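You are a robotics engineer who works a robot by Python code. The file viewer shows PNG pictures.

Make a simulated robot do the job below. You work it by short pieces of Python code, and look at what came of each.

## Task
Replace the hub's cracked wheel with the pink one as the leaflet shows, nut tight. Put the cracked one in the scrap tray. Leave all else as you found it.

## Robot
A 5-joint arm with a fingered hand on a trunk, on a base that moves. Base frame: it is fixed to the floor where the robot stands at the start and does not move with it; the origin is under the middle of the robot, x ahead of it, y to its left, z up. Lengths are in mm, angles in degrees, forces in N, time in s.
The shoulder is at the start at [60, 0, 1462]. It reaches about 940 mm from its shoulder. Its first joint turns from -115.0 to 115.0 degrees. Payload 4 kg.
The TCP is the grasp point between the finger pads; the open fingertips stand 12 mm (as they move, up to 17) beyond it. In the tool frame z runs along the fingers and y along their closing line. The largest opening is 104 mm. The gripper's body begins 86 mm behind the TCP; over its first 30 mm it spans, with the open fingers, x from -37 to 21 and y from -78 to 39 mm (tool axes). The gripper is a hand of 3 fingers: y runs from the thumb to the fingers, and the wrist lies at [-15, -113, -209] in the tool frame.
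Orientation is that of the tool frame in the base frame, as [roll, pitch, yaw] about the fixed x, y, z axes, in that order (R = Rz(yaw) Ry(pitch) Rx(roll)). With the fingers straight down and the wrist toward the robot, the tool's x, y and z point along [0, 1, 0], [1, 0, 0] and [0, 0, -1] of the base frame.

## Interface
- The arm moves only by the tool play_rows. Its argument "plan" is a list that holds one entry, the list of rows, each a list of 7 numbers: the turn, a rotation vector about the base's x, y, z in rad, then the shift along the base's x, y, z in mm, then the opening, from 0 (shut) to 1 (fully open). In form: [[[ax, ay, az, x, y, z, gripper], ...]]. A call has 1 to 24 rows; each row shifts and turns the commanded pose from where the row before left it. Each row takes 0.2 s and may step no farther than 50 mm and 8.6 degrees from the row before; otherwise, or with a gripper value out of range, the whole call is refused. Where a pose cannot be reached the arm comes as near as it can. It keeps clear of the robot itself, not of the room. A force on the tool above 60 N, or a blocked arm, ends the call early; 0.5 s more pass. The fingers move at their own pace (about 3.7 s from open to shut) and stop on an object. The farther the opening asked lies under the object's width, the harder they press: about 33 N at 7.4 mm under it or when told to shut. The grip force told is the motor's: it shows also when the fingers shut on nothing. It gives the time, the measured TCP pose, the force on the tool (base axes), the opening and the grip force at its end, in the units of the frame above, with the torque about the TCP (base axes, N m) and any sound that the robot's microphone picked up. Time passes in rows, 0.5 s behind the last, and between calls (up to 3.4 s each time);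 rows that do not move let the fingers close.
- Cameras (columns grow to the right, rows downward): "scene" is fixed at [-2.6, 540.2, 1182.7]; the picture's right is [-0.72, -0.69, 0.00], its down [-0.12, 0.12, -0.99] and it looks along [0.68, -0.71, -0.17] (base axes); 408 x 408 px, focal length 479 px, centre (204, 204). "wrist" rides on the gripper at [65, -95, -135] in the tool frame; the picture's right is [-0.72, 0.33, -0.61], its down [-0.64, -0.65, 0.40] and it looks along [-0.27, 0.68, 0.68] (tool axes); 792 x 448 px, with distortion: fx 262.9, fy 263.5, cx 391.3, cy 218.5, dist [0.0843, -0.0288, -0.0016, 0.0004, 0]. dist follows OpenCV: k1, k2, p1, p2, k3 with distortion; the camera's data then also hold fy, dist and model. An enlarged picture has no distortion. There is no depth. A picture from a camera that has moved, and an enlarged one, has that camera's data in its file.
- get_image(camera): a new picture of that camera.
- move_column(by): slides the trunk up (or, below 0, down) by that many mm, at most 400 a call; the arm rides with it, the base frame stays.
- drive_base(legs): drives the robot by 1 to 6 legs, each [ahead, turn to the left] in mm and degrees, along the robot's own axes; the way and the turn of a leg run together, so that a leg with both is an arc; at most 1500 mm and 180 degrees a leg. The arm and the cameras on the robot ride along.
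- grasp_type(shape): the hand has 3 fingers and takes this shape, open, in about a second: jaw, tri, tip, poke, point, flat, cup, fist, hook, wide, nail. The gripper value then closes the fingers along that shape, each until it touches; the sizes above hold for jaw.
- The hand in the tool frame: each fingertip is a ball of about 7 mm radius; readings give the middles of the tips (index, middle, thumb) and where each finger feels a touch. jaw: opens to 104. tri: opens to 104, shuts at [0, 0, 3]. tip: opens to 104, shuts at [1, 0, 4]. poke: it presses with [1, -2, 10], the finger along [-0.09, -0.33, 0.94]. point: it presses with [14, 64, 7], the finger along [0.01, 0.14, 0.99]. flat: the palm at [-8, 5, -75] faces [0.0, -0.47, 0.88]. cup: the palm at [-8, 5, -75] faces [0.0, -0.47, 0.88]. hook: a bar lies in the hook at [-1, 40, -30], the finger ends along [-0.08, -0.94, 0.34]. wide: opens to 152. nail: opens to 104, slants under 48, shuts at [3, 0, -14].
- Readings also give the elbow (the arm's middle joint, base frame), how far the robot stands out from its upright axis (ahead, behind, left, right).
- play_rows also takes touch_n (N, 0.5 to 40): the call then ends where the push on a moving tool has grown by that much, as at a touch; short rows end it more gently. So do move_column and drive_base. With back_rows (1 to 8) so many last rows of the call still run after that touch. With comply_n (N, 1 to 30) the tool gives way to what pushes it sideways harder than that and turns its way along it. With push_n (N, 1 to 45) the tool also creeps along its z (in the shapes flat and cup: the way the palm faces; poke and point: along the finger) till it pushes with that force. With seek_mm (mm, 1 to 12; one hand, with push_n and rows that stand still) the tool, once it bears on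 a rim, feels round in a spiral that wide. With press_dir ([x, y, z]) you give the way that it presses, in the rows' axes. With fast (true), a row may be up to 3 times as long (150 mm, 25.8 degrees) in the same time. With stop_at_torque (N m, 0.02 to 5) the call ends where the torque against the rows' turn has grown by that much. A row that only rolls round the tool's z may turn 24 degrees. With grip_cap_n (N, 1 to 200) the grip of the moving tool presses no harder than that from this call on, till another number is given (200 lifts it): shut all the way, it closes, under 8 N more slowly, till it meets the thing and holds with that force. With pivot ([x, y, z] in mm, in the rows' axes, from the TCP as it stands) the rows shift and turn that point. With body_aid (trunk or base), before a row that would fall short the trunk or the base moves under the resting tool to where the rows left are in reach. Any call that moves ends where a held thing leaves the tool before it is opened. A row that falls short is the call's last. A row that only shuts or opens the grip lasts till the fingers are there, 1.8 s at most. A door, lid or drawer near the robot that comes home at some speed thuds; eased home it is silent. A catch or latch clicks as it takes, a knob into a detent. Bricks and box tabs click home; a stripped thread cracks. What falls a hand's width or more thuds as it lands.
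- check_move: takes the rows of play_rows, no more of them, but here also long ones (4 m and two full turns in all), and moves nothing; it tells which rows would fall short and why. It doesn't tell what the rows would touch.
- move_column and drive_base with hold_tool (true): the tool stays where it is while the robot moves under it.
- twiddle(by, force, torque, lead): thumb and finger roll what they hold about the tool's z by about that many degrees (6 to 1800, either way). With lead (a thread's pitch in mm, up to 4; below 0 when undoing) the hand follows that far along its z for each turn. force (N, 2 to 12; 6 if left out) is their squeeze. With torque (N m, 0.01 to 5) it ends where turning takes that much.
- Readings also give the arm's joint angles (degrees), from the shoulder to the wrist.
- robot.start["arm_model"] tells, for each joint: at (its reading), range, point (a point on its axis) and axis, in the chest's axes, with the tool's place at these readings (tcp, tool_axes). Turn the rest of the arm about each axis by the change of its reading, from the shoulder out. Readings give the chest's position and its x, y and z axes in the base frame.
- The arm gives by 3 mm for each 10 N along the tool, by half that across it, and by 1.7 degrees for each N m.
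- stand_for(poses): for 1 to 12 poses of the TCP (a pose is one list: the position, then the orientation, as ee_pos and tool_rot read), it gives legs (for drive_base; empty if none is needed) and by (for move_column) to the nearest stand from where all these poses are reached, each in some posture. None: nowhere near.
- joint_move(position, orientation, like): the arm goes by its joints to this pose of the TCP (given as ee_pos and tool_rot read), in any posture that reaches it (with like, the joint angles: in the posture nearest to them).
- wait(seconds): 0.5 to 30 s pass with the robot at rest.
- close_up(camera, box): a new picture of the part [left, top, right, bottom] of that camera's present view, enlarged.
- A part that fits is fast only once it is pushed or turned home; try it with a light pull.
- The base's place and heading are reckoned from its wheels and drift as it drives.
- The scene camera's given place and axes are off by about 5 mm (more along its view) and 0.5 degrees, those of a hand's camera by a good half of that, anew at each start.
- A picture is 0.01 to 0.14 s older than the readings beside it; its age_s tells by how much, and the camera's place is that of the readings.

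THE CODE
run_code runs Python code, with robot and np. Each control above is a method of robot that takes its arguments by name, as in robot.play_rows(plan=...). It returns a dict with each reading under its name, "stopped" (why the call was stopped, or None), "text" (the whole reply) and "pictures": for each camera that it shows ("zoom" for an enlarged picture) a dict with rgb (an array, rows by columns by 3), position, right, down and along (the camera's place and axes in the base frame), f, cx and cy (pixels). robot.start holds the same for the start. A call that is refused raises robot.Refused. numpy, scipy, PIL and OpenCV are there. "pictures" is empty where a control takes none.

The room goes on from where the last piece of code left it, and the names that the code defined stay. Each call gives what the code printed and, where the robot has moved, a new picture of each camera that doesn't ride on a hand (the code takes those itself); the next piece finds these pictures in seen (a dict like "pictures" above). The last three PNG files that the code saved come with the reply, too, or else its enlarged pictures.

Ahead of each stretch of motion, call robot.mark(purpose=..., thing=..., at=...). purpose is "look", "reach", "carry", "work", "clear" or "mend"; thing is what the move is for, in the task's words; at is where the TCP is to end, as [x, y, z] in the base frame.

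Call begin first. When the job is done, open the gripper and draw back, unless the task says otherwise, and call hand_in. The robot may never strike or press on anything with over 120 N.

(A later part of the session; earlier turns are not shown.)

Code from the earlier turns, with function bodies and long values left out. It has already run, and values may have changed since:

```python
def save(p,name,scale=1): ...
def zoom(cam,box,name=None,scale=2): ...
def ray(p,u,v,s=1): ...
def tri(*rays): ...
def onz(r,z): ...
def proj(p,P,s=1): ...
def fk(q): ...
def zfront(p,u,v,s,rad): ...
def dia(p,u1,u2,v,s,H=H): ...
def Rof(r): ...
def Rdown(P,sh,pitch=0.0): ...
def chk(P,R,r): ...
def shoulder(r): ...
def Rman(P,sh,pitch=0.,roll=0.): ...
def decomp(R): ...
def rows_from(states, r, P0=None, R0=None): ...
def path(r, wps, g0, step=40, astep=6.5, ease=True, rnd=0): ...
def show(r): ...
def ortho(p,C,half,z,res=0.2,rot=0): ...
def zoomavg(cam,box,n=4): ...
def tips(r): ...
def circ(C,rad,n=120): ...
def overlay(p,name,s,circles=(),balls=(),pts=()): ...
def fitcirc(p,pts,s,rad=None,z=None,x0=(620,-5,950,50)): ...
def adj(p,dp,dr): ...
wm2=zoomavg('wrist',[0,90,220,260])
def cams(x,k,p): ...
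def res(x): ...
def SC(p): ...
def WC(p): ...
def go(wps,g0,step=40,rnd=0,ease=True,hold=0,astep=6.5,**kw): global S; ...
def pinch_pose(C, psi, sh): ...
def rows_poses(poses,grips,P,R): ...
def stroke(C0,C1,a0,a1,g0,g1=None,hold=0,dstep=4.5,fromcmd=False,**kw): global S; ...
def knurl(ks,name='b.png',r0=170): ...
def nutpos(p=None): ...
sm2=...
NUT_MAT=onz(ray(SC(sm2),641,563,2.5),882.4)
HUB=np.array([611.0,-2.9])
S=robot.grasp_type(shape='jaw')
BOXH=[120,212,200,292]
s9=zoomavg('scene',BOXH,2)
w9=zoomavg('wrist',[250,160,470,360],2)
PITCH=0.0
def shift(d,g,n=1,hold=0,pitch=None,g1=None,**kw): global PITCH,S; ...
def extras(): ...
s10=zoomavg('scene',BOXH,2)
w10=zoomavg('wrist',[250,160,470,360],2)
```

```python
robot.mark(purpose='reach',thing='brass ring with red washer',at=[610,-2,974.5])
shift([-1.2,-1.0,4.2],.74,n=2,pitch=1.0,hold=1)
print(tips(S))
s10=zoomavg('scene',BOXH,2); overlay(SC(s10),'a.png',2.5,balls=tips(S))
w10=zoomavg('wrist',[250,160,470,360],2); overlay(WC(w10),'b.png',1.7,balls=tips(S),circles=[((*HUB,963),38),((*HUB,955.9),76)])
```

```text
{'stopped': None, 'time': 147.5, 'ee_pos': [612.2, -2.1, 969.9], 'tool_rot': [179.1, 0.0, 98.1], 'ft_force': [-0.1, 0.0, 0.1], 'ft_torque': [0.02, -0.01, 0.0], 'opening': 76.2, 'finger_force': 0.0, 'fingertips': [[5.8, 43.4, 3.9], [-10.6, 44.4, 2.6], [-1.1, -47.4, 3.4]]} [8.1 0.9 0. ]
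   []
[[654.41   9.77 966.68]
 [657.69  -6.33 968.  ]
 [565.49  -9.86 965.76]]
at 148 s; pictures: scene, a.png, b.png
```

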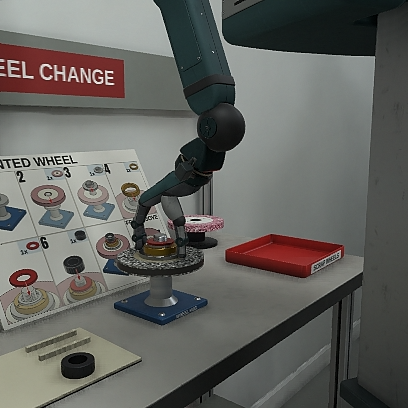

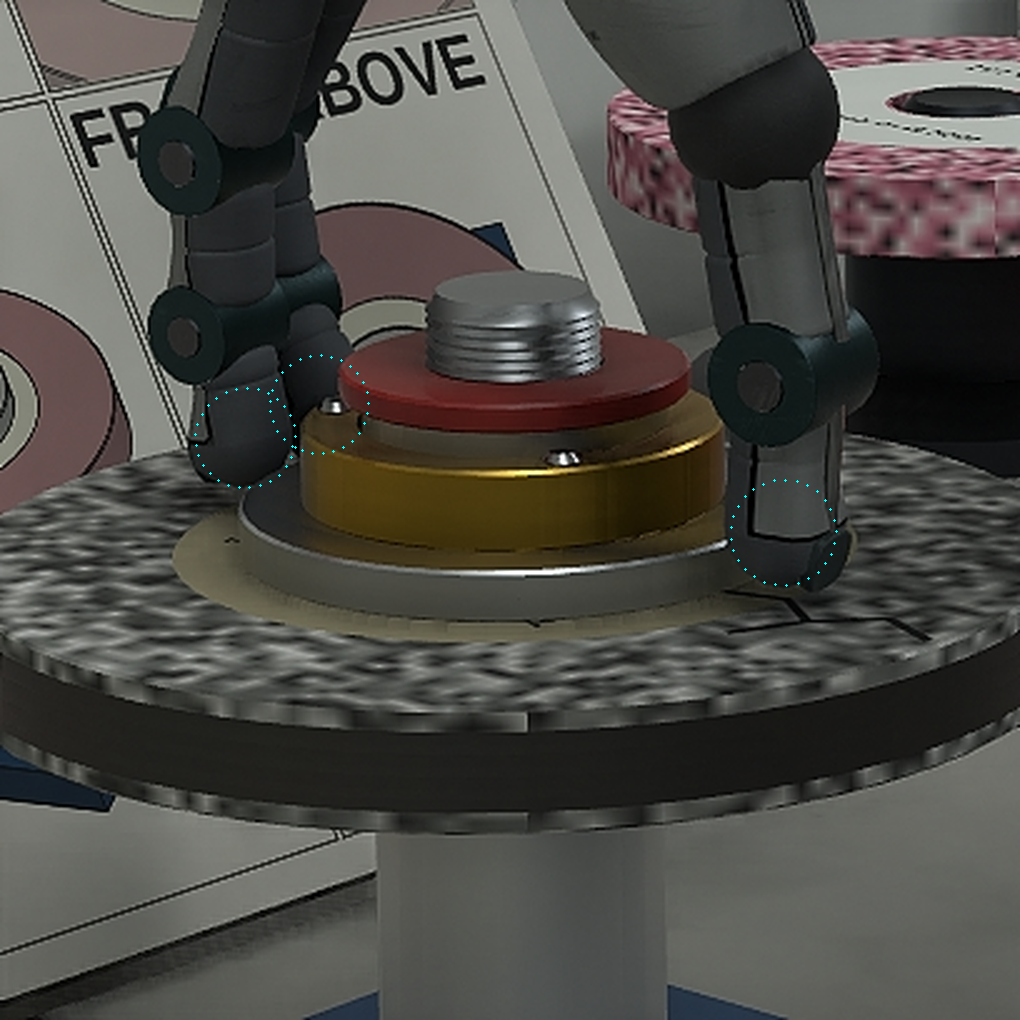

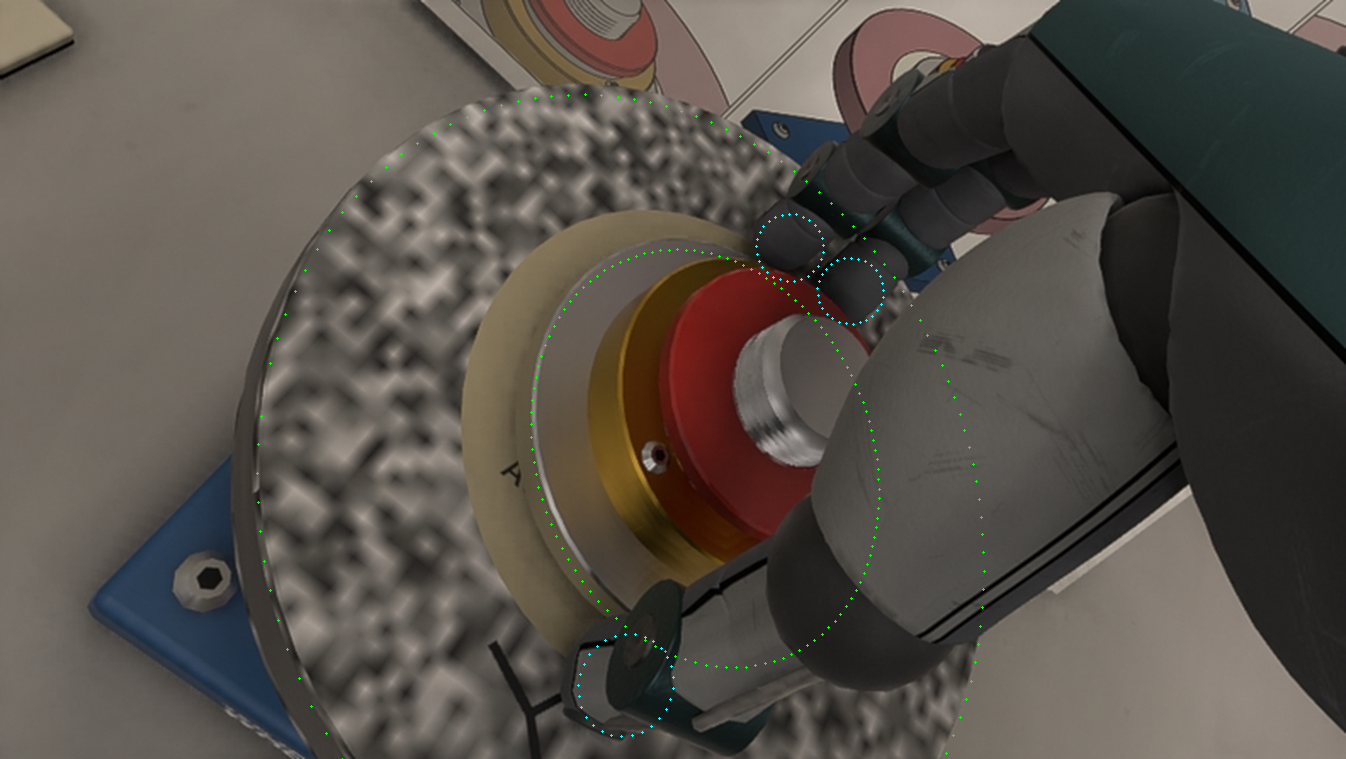

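```python
shift([0,0,4.0],.70,n=1)
shift([0,0,0],0,hold=2,grip_cap_n=15)
print(tips(S))
s10=zoomavg('scene',BOXH,2); overlay(SC(s10),'a.png',2.5,balls=tips(S))
w10=zoomavg('wrist',[250,160,470,360],2); overlay(WC(w10),'b.png',1.7,balls=tips(S),circles=[((*HUB,963),38),((*HUB,955.9),76)]); SR0=S; wr0=w10
```

```text
{'stopped': None, 'time': 148.2, 'ee_pos': [609.9, -3.4, 974.9], 'tool_rot': [179.1, 0.0, 98.1], 'ft_force': [-0.2, 0.3, 1.3], 'ft_torque': [0.02, 0.05, -0.01], 'opening': 66.2, 'finger_force': 0.1, 'fingertips': [[6.3, 39.9, 3.8], [-11.1, 41.2, 4.3], [-0.3, -37.0, 3.0]]} [8.1 0.9 0. ]
   ['touch: [-, -, [0.1, -36.6, 11.6]]']
{'stopped': None, 'time': 150.1, 'ee_pos': [609.6, -3.7, 975.2], 'tool_rot': [179.1, 0.0, 98.1], 'ft_force': [-0.9, -0.4, 1.2], 'ft_torque': [0.03, -0.05, 0.01], 'opening': 50.2, 'finger_force': 15.2, 'fingertips': [[5.6, 30.8, 3.8], [-11.5, 31.5, 3.5], [-0.2, -34.9, 3.1]]} [8.1 0.9 0. ]
   ['mean force: [0.09, 0.37, 0.67]', 'touch: [[6.5, 28.3, 5.6], [-11.1, 26.9, 4.6], [-3.2, -33.7, 7.4]]']
[[639.36   6.19 971.88]
 [642.46 -10.64 972.2 ]
 [575.13  -8.81 971.55]]
at 150 s; pictures: scene, a.png, b.png
```

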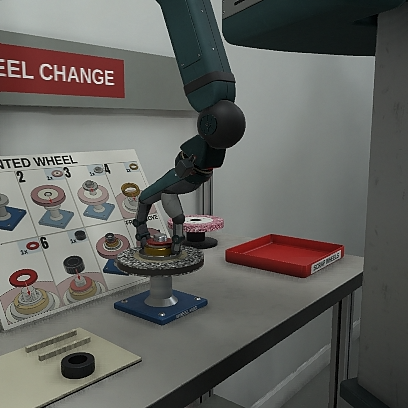

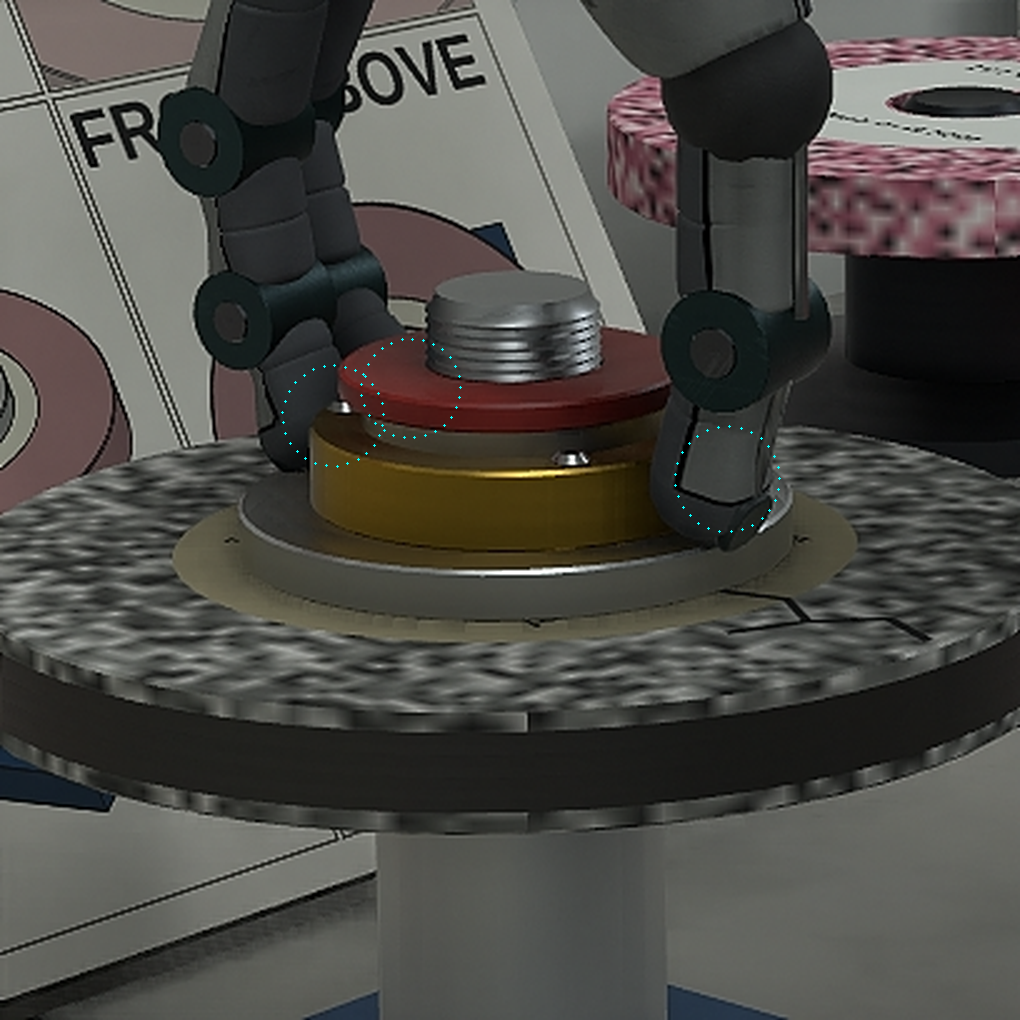

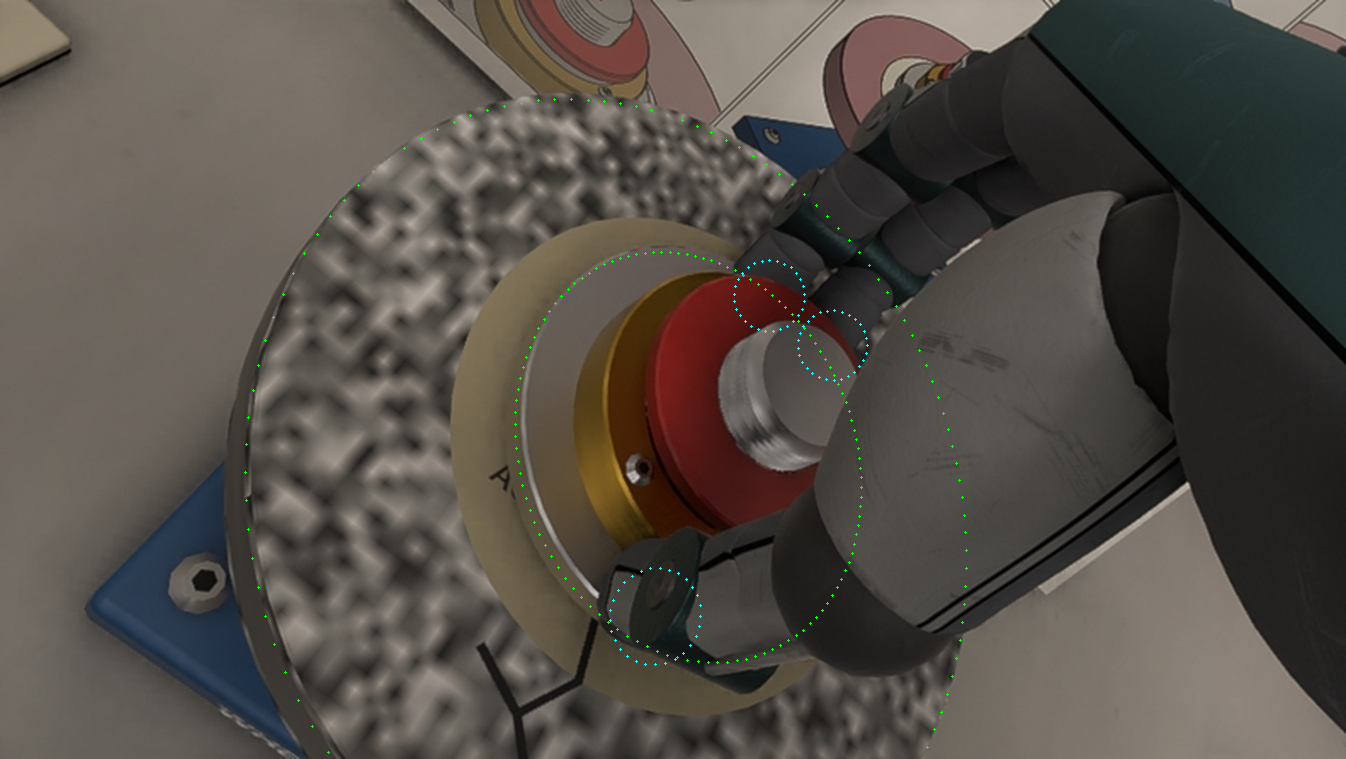

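```python
robot.mark(purpose='carry',thing='brass ring with red washer',at=[592,211,886])
shift([0,0,12],0,n=4,touch_n=6)
s11=zoomavg('scene',[120,200,200,280],2); overlay(SC(s11),'a.png',2.5)
w11=zoomavg('wrist',[250,160,470,360],2); overlay(WC(w11),'b.png',1.7); SR1=S
```

```text
{'stopped': None, 'time': 151.4, 'ee_pos': [610.7, -4.3, 986.2], 'tool_rot': [179.1, 0.1, 98.1], 'ft_force': [-0.1, 0.7, -1.5], 'ft_torque': [0.0, 0.0, -0.02], 'opening': 49.1, 'finger_force': 15.3, 'fingertips': [[7.0, 31.1, 3.2], [-11.5, 31.5, 3.5], [-0.1, -34.6, 3.1]]} [ 7.97  0.9  -0.16]
   ['touch: [[4.7, 27.1, 3.9], [-10.0, 26.7, 4.3], [-0.5, -28.5, 2.4]]']
at 151 s; pictures: scene, a.png, b.png
```

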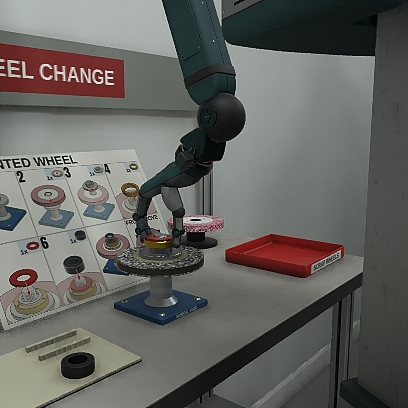

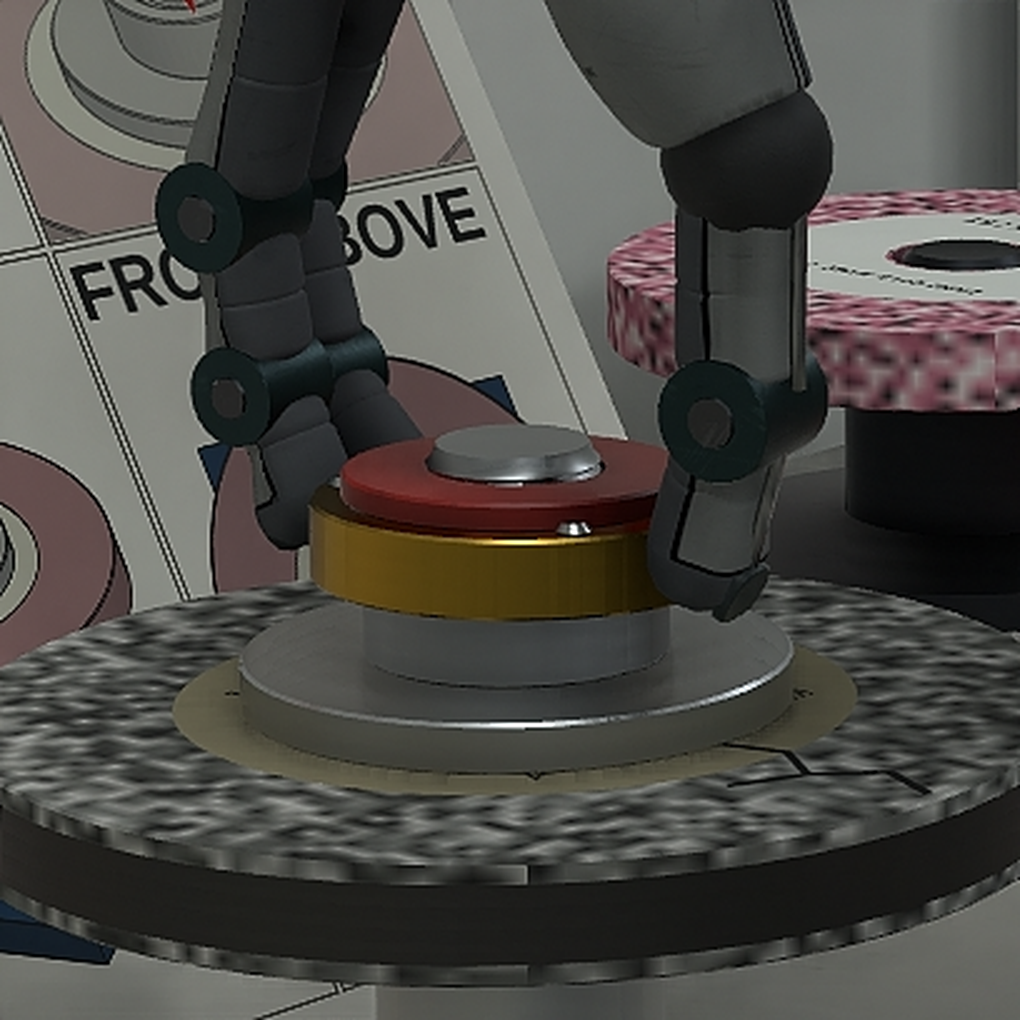

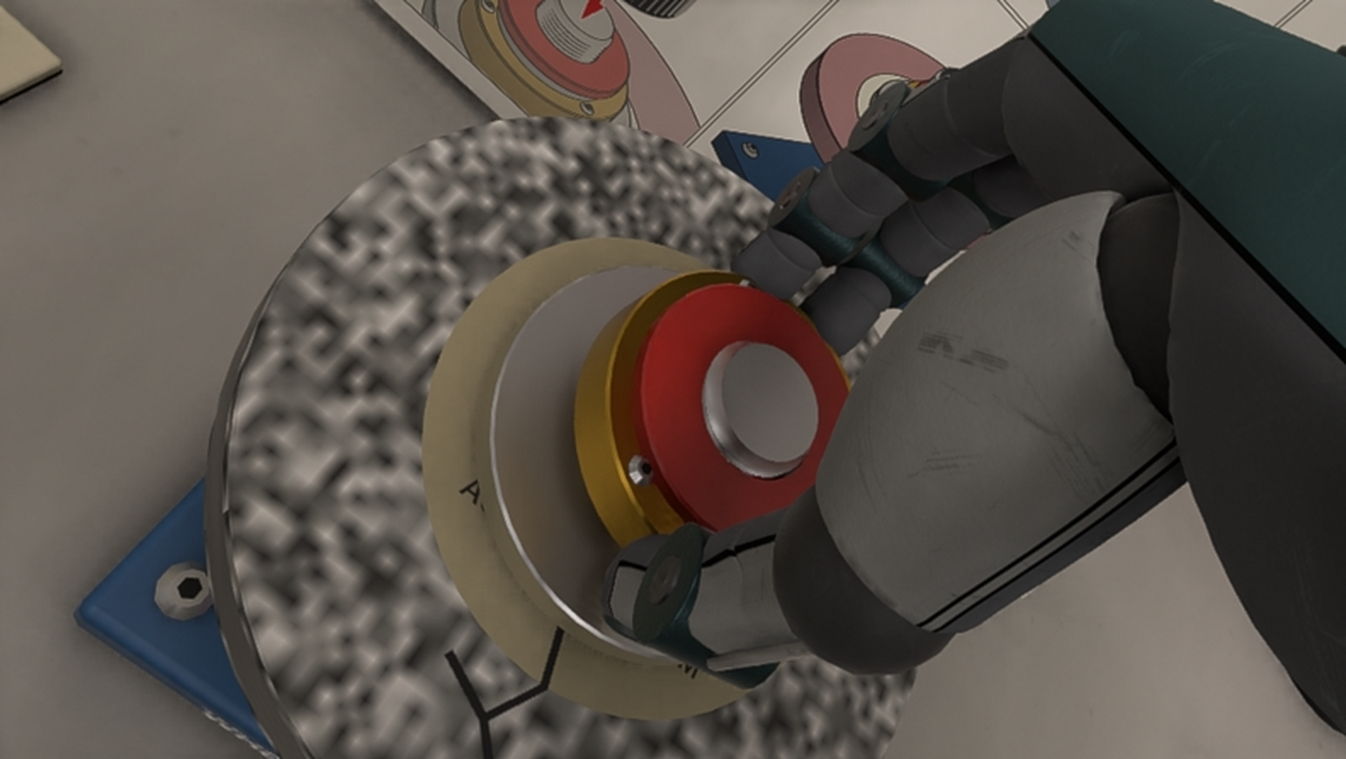

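```python
shift([0,0,30],0,n=4)
wps=[(610,5,1024,1,0),(602,110,1018,1,0),(592,212.5,945,1,0),(592,212.5,892,1,0)]
rows=rows_from(path(S,wps,0,rnd=2,step=26),S); c=robot.check_move(plan=[rows])['text']; print(len(rows),c)
if c.startswith('every') and S['stopped'] is None:
    go(wps,0,rnd=2,step=26)
    shift([0,0,-7],0,n=4,touch_n=3)
BOXM=[0,290,118,408]
sm=zoomavg('scene',BOXM,2); overlay(SC(sm),'a.png',2.5)
wm=zoomavg('wrist',[250,160,470,360],2); overlay(WC(wm),'b.png',1.7)
```

```text
{'stopped': None, 'time': 152.5, 'ee_pos': [610.9, -1.8, 1016.4], 'tool_rot': [179.1, 0.0, 98.1], 'ft_force': [-0.6, -0.2, -1.8], 'ft_torque': [-0.01, 0.0, -0.02], 'opening': 48.8, 'finger_force': 14.4, 'fingertips': [[7.0, 31.1, 3.2], [-11.5, 31.5, 3.5], [0.5, -33.7, 2.7]]} [8.1 0.9 0. ]
   ['touch: [[5.4, 26.3, 4.0], [-9.7, 27.6, 3.9], [0.9, -29.6, 3.2]]']
13 every row is in reach
fingertips at the last pose, as now bent (base frame): [[612.0, 236.0, 889.0], [624.0, 223.0, 889.0], [564.0, 192.0, 889.0]]
{'stopped': None, 'time': 155.5, 'ee_pos': [591.6, 212.0, 891.7], 'tool_rot': [179.1, 0.0, 127.5], 'ft_force': [-0.8, 0.0, -1.3], 'ft_torque': [0.01, 0.0, -0.05], 'opening': 48.9, 'finger_force': 14.8, 'fingertips': [[7.0, 31.1, 3.2], [-11.5, 31.5, 3.5], [0.2, -34.4, 2.3]]} [37.5  0.9 -0. ]
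{'stopped': None, 'time': 156.8, 'ee_pos': [591.2, 212.3, 885.0], 'tool_rot': [179.0, 0.0, 127.5], 'ft_force': [-1.7, 1.8, 0.4], 'ft_torque': [0.04, -0.01, 0.03], 'opening': 48.9, 'finger_force': 14.7, 'fingertips': [[7.0, 31.1, 3.2], [-11.5, 31.5, 3.5], [0.2, -34.4, 2.3]]} [37.5  1.  -0. ]
   ['touch: [[4.5, 28.6, 5.8], [-10.0, 27.4, 4.1], [0.2, -29.5, 3.0]]']
at 157 s; pictures: scene, a.png, b.png
```

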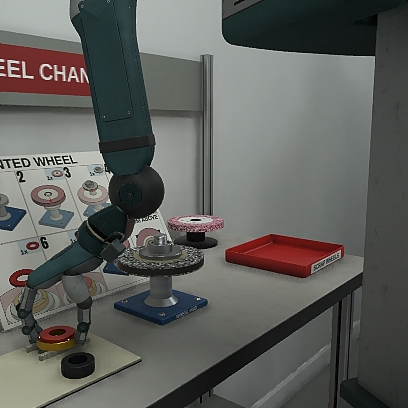

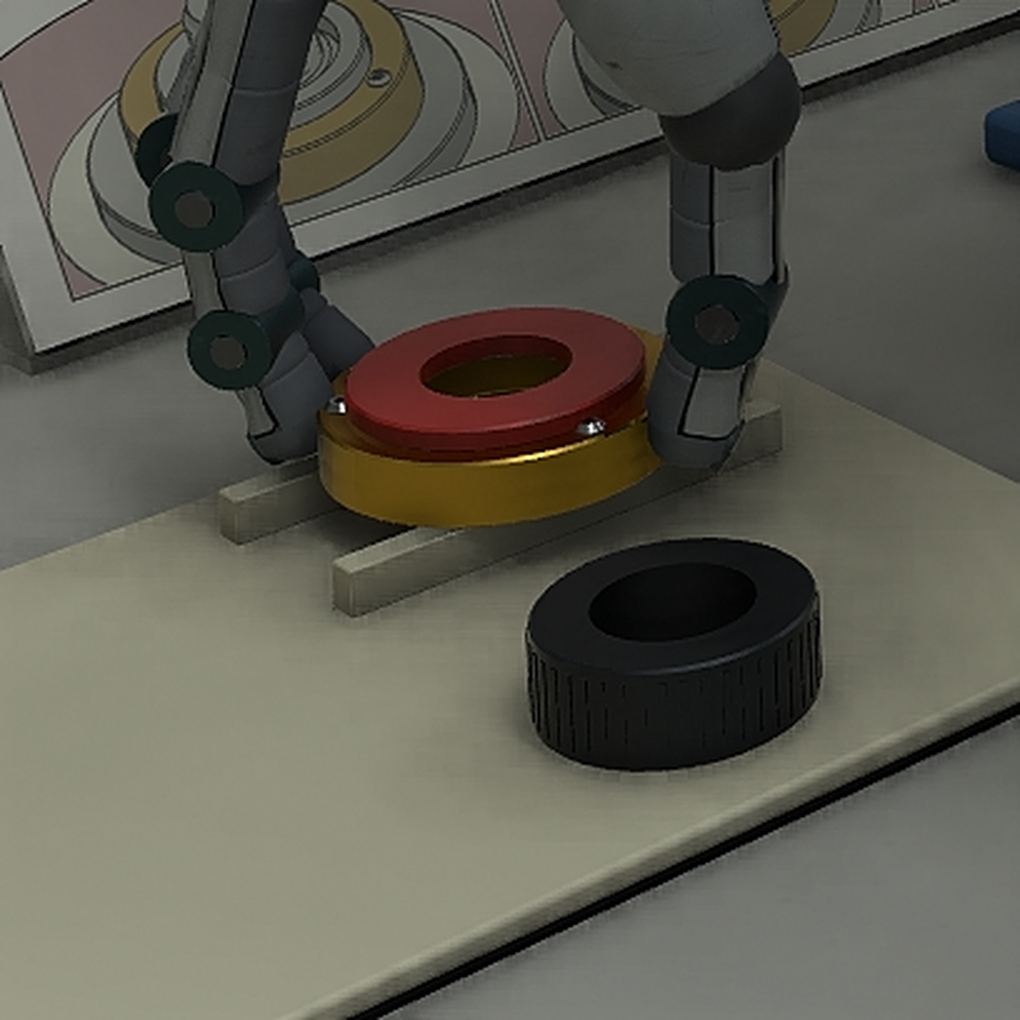

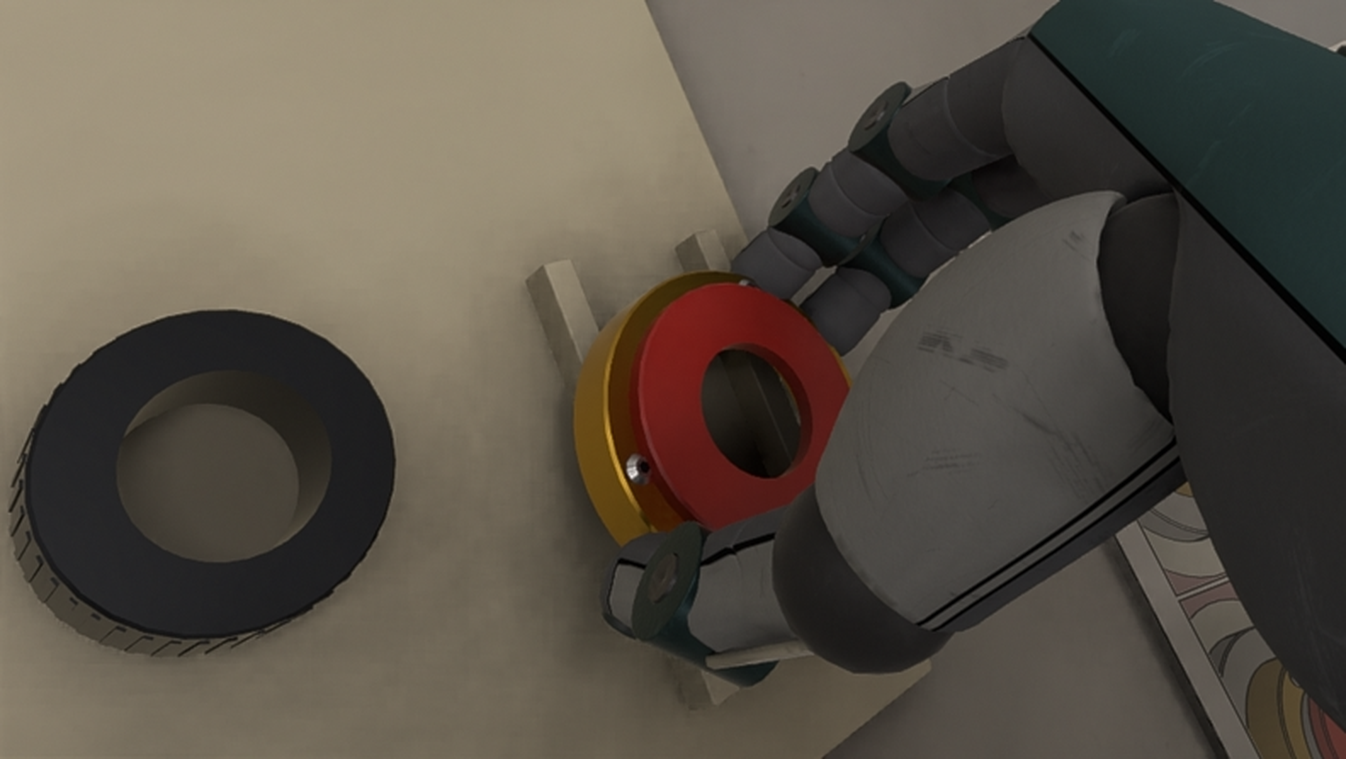

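```python
RING_MAT=np.array(S['ee_pos']); wring=wm; SRM=S
robot.mark(purpose='clear',thing='brass ring with red washer',at=[592,212,930])
shift([0,0,0],.70)
robot.mark(purpose='reach',thing='flange',at=[611,-2,977])
go([(591.5,212,950,1,.70),(601,110,1018,1,.66),(611.2,-1.9,1014,1,.62),(611.2,-1.9,977,1,.62)],.70,rnd=2,step=36,hold=1)
print(tips(S))
s10=zoomavg('scene',BOXH,2); overlay(SC(s10),'a.png',2.5,balls=tips(S))
w10=zoomavg('wrist',[250,160,470,360],2); overlay(WC(w10),'b.png',1.7,balls=tips(S),circles=[((*HUB,963),38),((*HUB,979),21),((*HUB,955.9),76)])
smR=zoomavg('scene',BOXM,2); overlay(SC(smR),'c.png',2)
```

```text
{'stopped': None, 'time': 157.9, 'ee_pos': [590.7, 212.2, 885.2], 'tool_rot': [179.0, 0.0, 127.5], 'ft_force': [-0.1, -0.3, -0.2], 'ft_torque': [0.01, 0.02, 0.04], 'opening': 74.7, 'finger_force': 0.1, 'fingertips': [[5.9, 43.4, 3.9], [-10.7, 44.1, 3.9], [0.4, -45.2, 2.5]]} [37.5  1.  -0. ]
   ['mean force: [-0.32, 0.06, 0.49]']
{'stopped': None, 'time': 160.5, 'ee_pos': [611.9, -2.6, 976.8], 'tool_rot': [179.1, -0.2, 98.0], 'ft_force': [-0.8, 0.4, -0.8], 'ft_torque': [0.01, 0.03, -0.02], 'opening': 65.4, 'finger_force': 0.0, 'fingertips': [[6.1, 39.6, 4.3], [-10.7, 39.0, 4.1], [0.9, -40.6, 2.8]]} [8.26 0.9  0.33]
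[[650.33   8.97 973.14]
 [652.07  -7.75 973.28]
 [571.62  -7.34 973.37]]
at 161 s; pictures: scene, a.png, b.png, c.png
```

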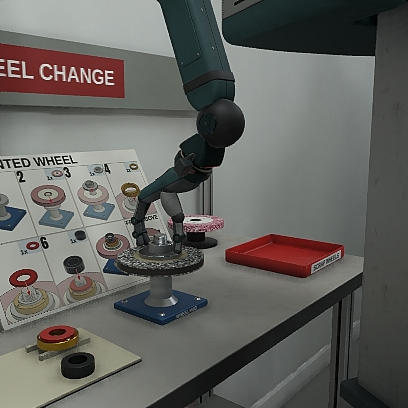

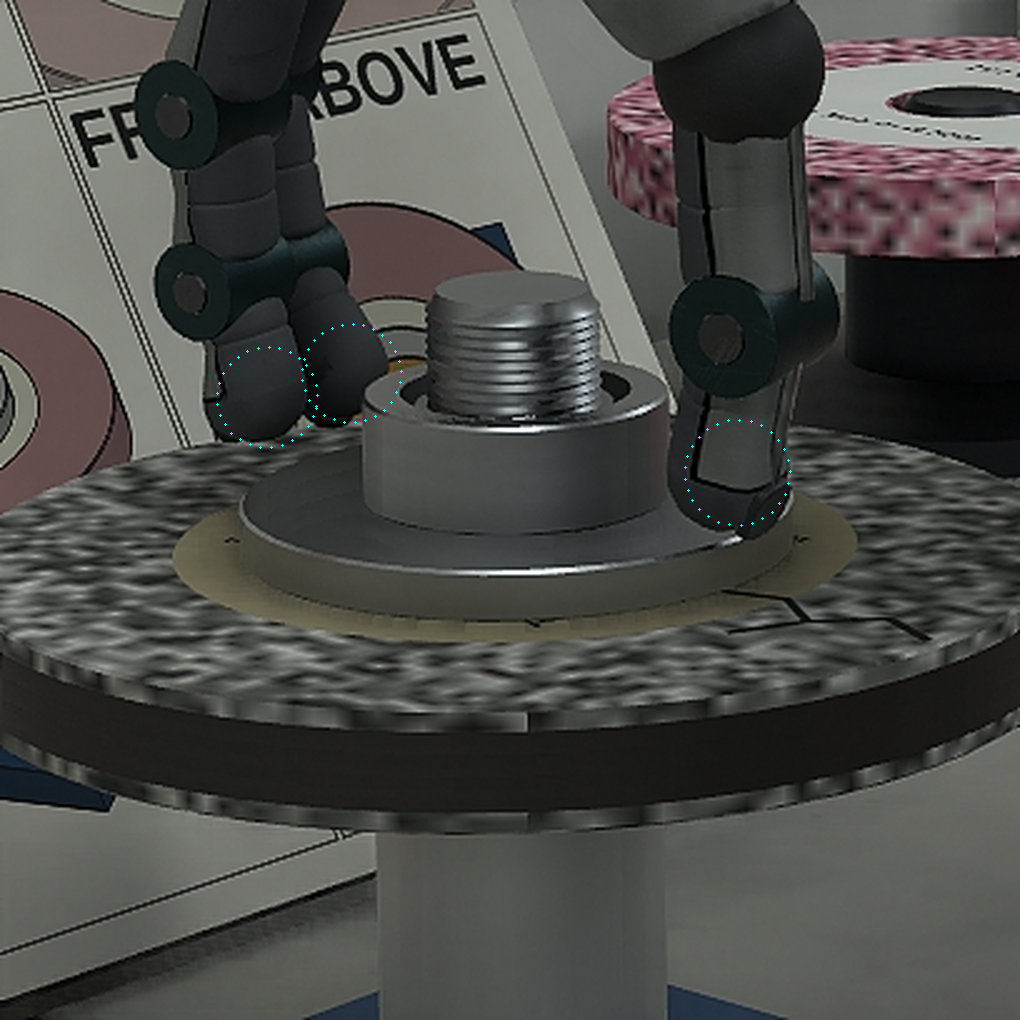

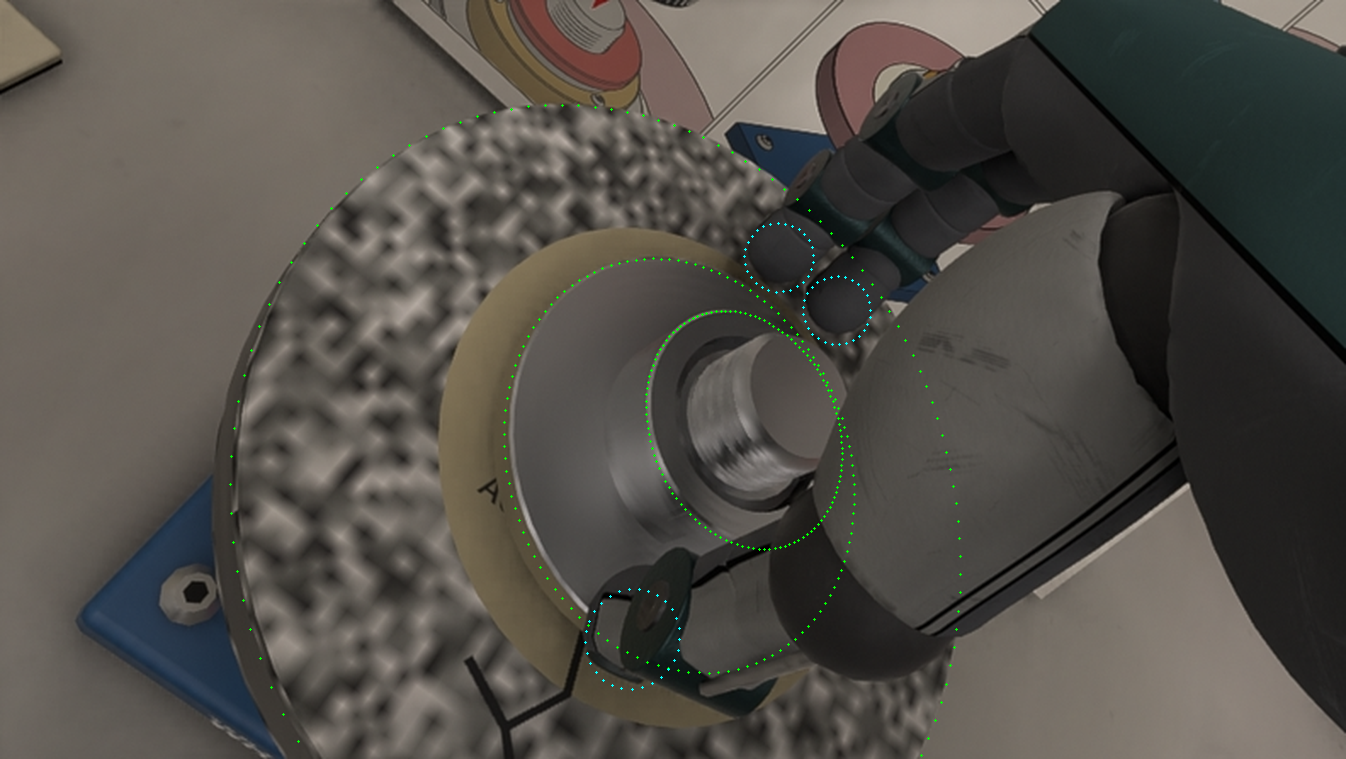

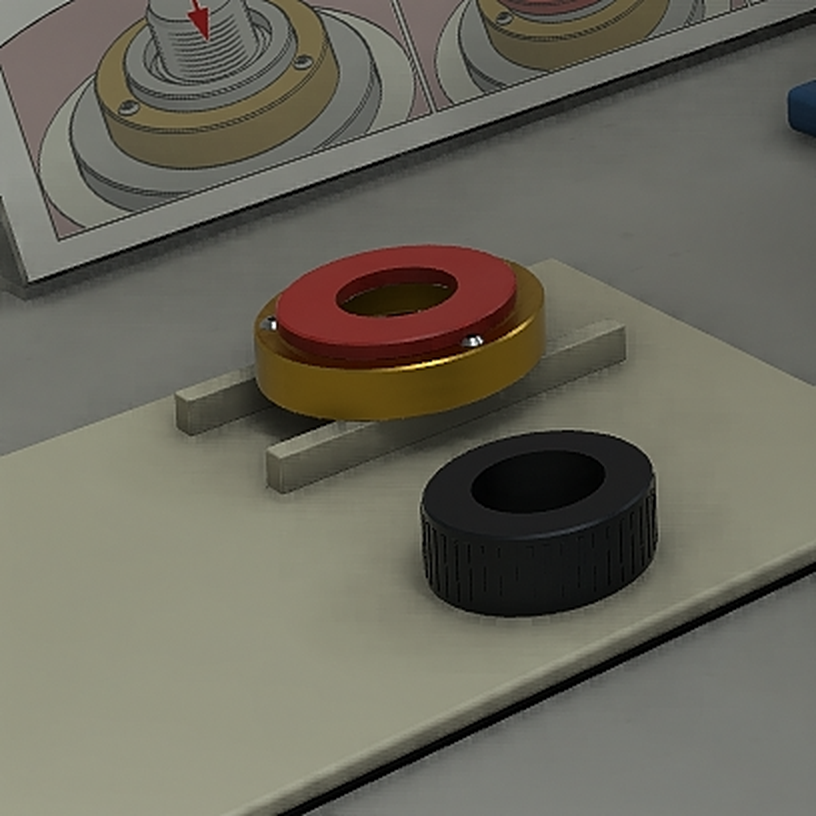

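```python
shift([-.2,.6,.5],.45,hold=2,g1=0,grip_cap_n=20)
shift([0,0,0],0,hold=1)
SF0=S; wf0=zoomavg('wrist',[250,160,470,360],2)
robot.mark(purpose='carry',thing='flange',at=[565,305,888])
if S['finger_force']>15:
    shift([0,0,26],0,n=6,touch_n=8)
BOXU=[120,200,200,280]
s11=zoomavg('scene',BOXU,2); overlay(SC(s11),'a.png',2.5)
wf1=zoomavg('wrist',[250,160,470,360],2); overlay(WC(wf1),'b.png',1.7); SF1=S
```

```text
{'stopped': None, 'time': 162.8, 'ee_pos': [612.5, -1.4, 976.5], 'tool_rot': [179.1, -0.2, 98.1], 'ft_force': [0.5, -0.2, 0.7], 'ft_torque': [-0.01, 0.0, -0.01], 'opening': 31.6, 'finger_force': 16.3, 'fingertips': [[6.5, 21.5, 4.3], [-11.3, 22.3, 3.7], [-0.5, -28.3, 3.5]]} [8.36 0.9  0.33]
   ['mean force: [0.27, -0.25, -0.51]', 'touch: [[4.9, 18.2, 2.5], [-9.6, 17.3, 3.7], [0.2, -22.9, 2.6]]']
{'stopped': None, 'time': 163.7, 'ee_pos': [612.7, -1.1, 976.5], 'tool_rot': [179.1, -0.2, 98.1], 'ft_force': [0.2, -0.5, 0.5], 'ft_torque': [0.03, 0.0, 0.02], 'opening': 30.7, 'finger_force': 19.8, 'fingertips': [[5.5, 20.7, 3.3], [-11.1, 22.0, 4.3], [-0.5, -28.3, 3.5]]} [8.36 0.9  0.33]
   ['mean force: [0.11, 0.18, 0.15]', 'touch: [[3.6, 17.2, 4.4], [-9.1, 17.6, 4.0], [0.2, -22.8, 3.1]]']
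{'stopped': None, 'time': 165.2, 'ee_pos': [611.7, -1.4, 1003.5], 'tool_rot': [178.8, -0.1, 98.1], 'ft_force': [-0.1, 0.2, -1.9], 'ft_torque': [0.0, -0.02, 0.0], 'opening': 29.8, 'finger_force': 19.8, 'fingertips': [[5.5, 20.7, 3.3], [-11.1, 22.0, 4.3], [-0.3, -26.8, 3.8]]} [8.23 1.2  0.16]
   ['touch: [[4.1, 17.4, 3.8], [-8.5, 16.7, 4.1], [-1.0, -23.1, 2.9]]']
at 165 s; pictures: scene, a.png, b.png
```

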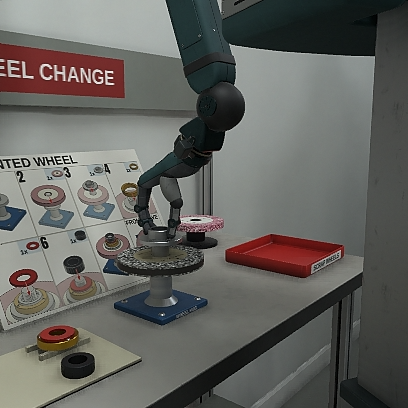

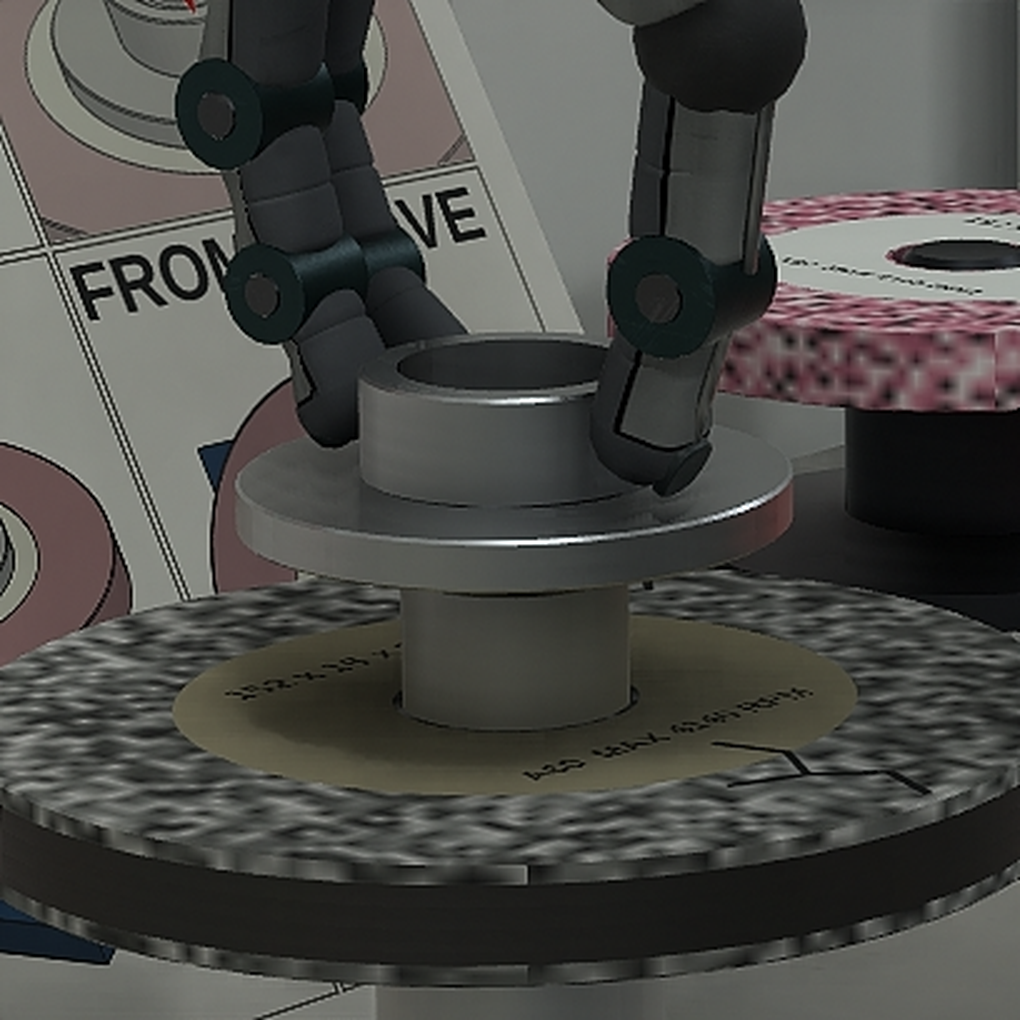

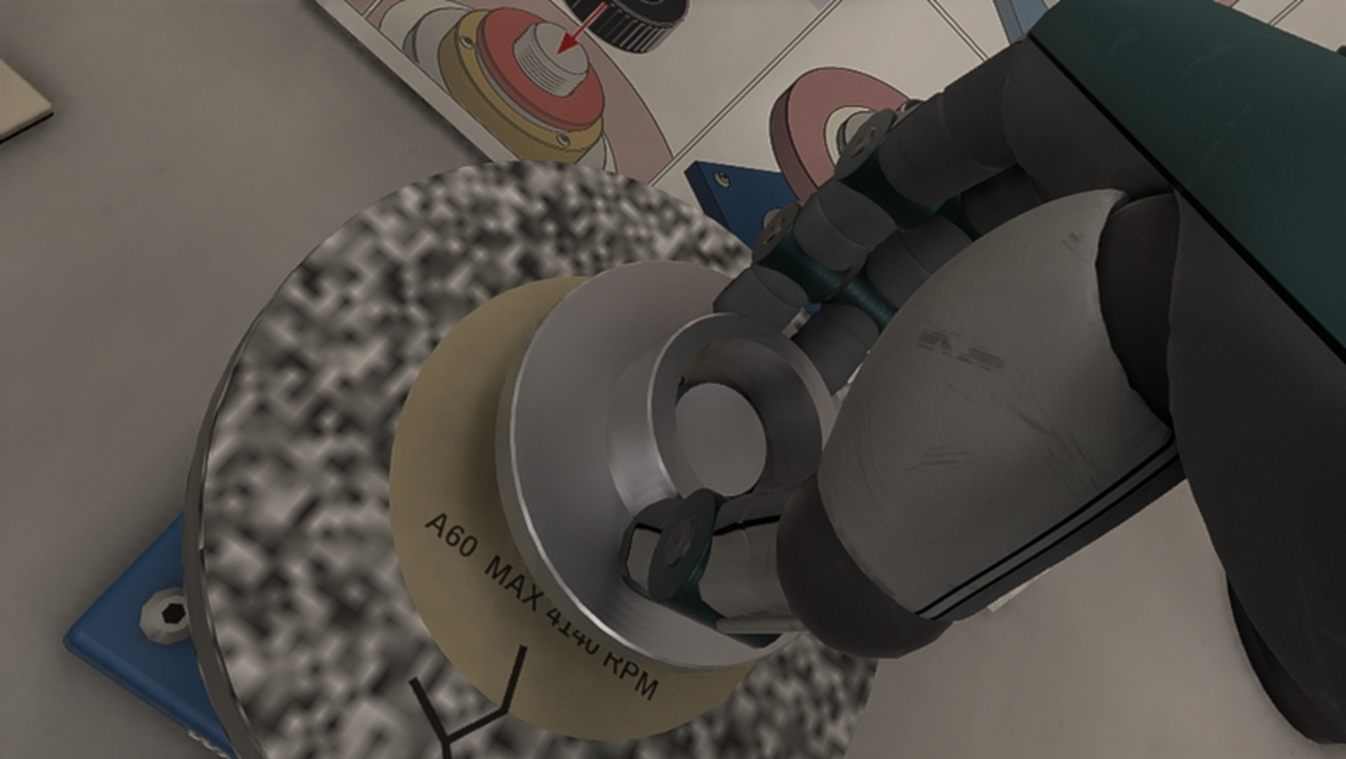

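```python
print('mat seen to',onz(ray(WC(wm2),5,5,2),866.3),onz(ray(WC(wm2),450,3,2),866.3),onz(ray(WC(wring),300,3,1.7),866.3),onz(ray(WC(wring),640,3,1.7),866.3),onz(ray(WC(wring),3,3,1.7),866.3),onz(ray(SC(smR),2,812,2),866.3))
shift([0,0,18],0,n=3)
wps=[(611,6,1032,1,0),(592,130,1024,1,0),(566,299,950,1,0),(566,299,893,1,0)]
rows=rows_from(path(S,wps,0,rnd=2,step=32),S); c=robot.check_move(plan=[rows])['text']; print(len(rows),c)
if c.startswith('every') and S['stopped'] is None:
    go(wps,0,rnd=2,step=32)
sm=zoomavg('scene',BOXM,2); overlay(SC(sm),'a.png',2.5)
wm=zoomavg('wrist',[170,80,520,400],2); overlay(WC(wm),'b.png',1.7)
```

```text
mat seen to [583.83 309.13 866.3 ] [626.38 296.7  866.3 ] [547.37 308.44 866.3 ] [624.99 310.84 866.3 ] [504.38 307.1  866.3 ] [505.11 334.17 866.3 ]
{'stopped': None, 'time': 166.3, 'ee_pos': [611.2, -1.4, 1021.3], 'tool_rot': [178.8, -0.1, 98.0], 'ft_force': [0.3, 0.4, -2.1], 'ft_torque': [0.02, -0.05, -0.01], 'opening': 29.8, 'finger_force': 20.8, 'fingertips': [[5.5, 20.7, 3.3], [-11.1, 22.0, 4.3], [-0.3, -26.8, 3.8]]} [8.13 1.2  0.16]
   ['touch: [[4.1, 16.0, 4.5], [-9.0, 17.5, 4.2], [-0.3, -22.7, 2.7]]']
14 every row is in reach
fingertips at the last pose, as now bent (base frame): [[576.0, 318.0, 889.0], [589.0, 307.0, 889.0], [549.0, 279.0, 890.0]]
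{'stopped': None, 'time': 169.5, 'ee_pos': [566.7, 297.8, 893.7], 'tool_rot': [179.2, 0.2, 137.8], 'ft_force': [-0.4, -0.1, -2.7], 'ft_torque': [0.0, 0.01, 0.01], 'opening': 29.8, 'finger_force': 19.8, 'fingertips': [[5.5, 20.7, 3.3], [-11.1, 22.0, 4.3], [-0.3, -26.8, 3.8]]} [47.54  0.8  -0.33]
at 169 s; pictures: scene, a.png, b.png
```

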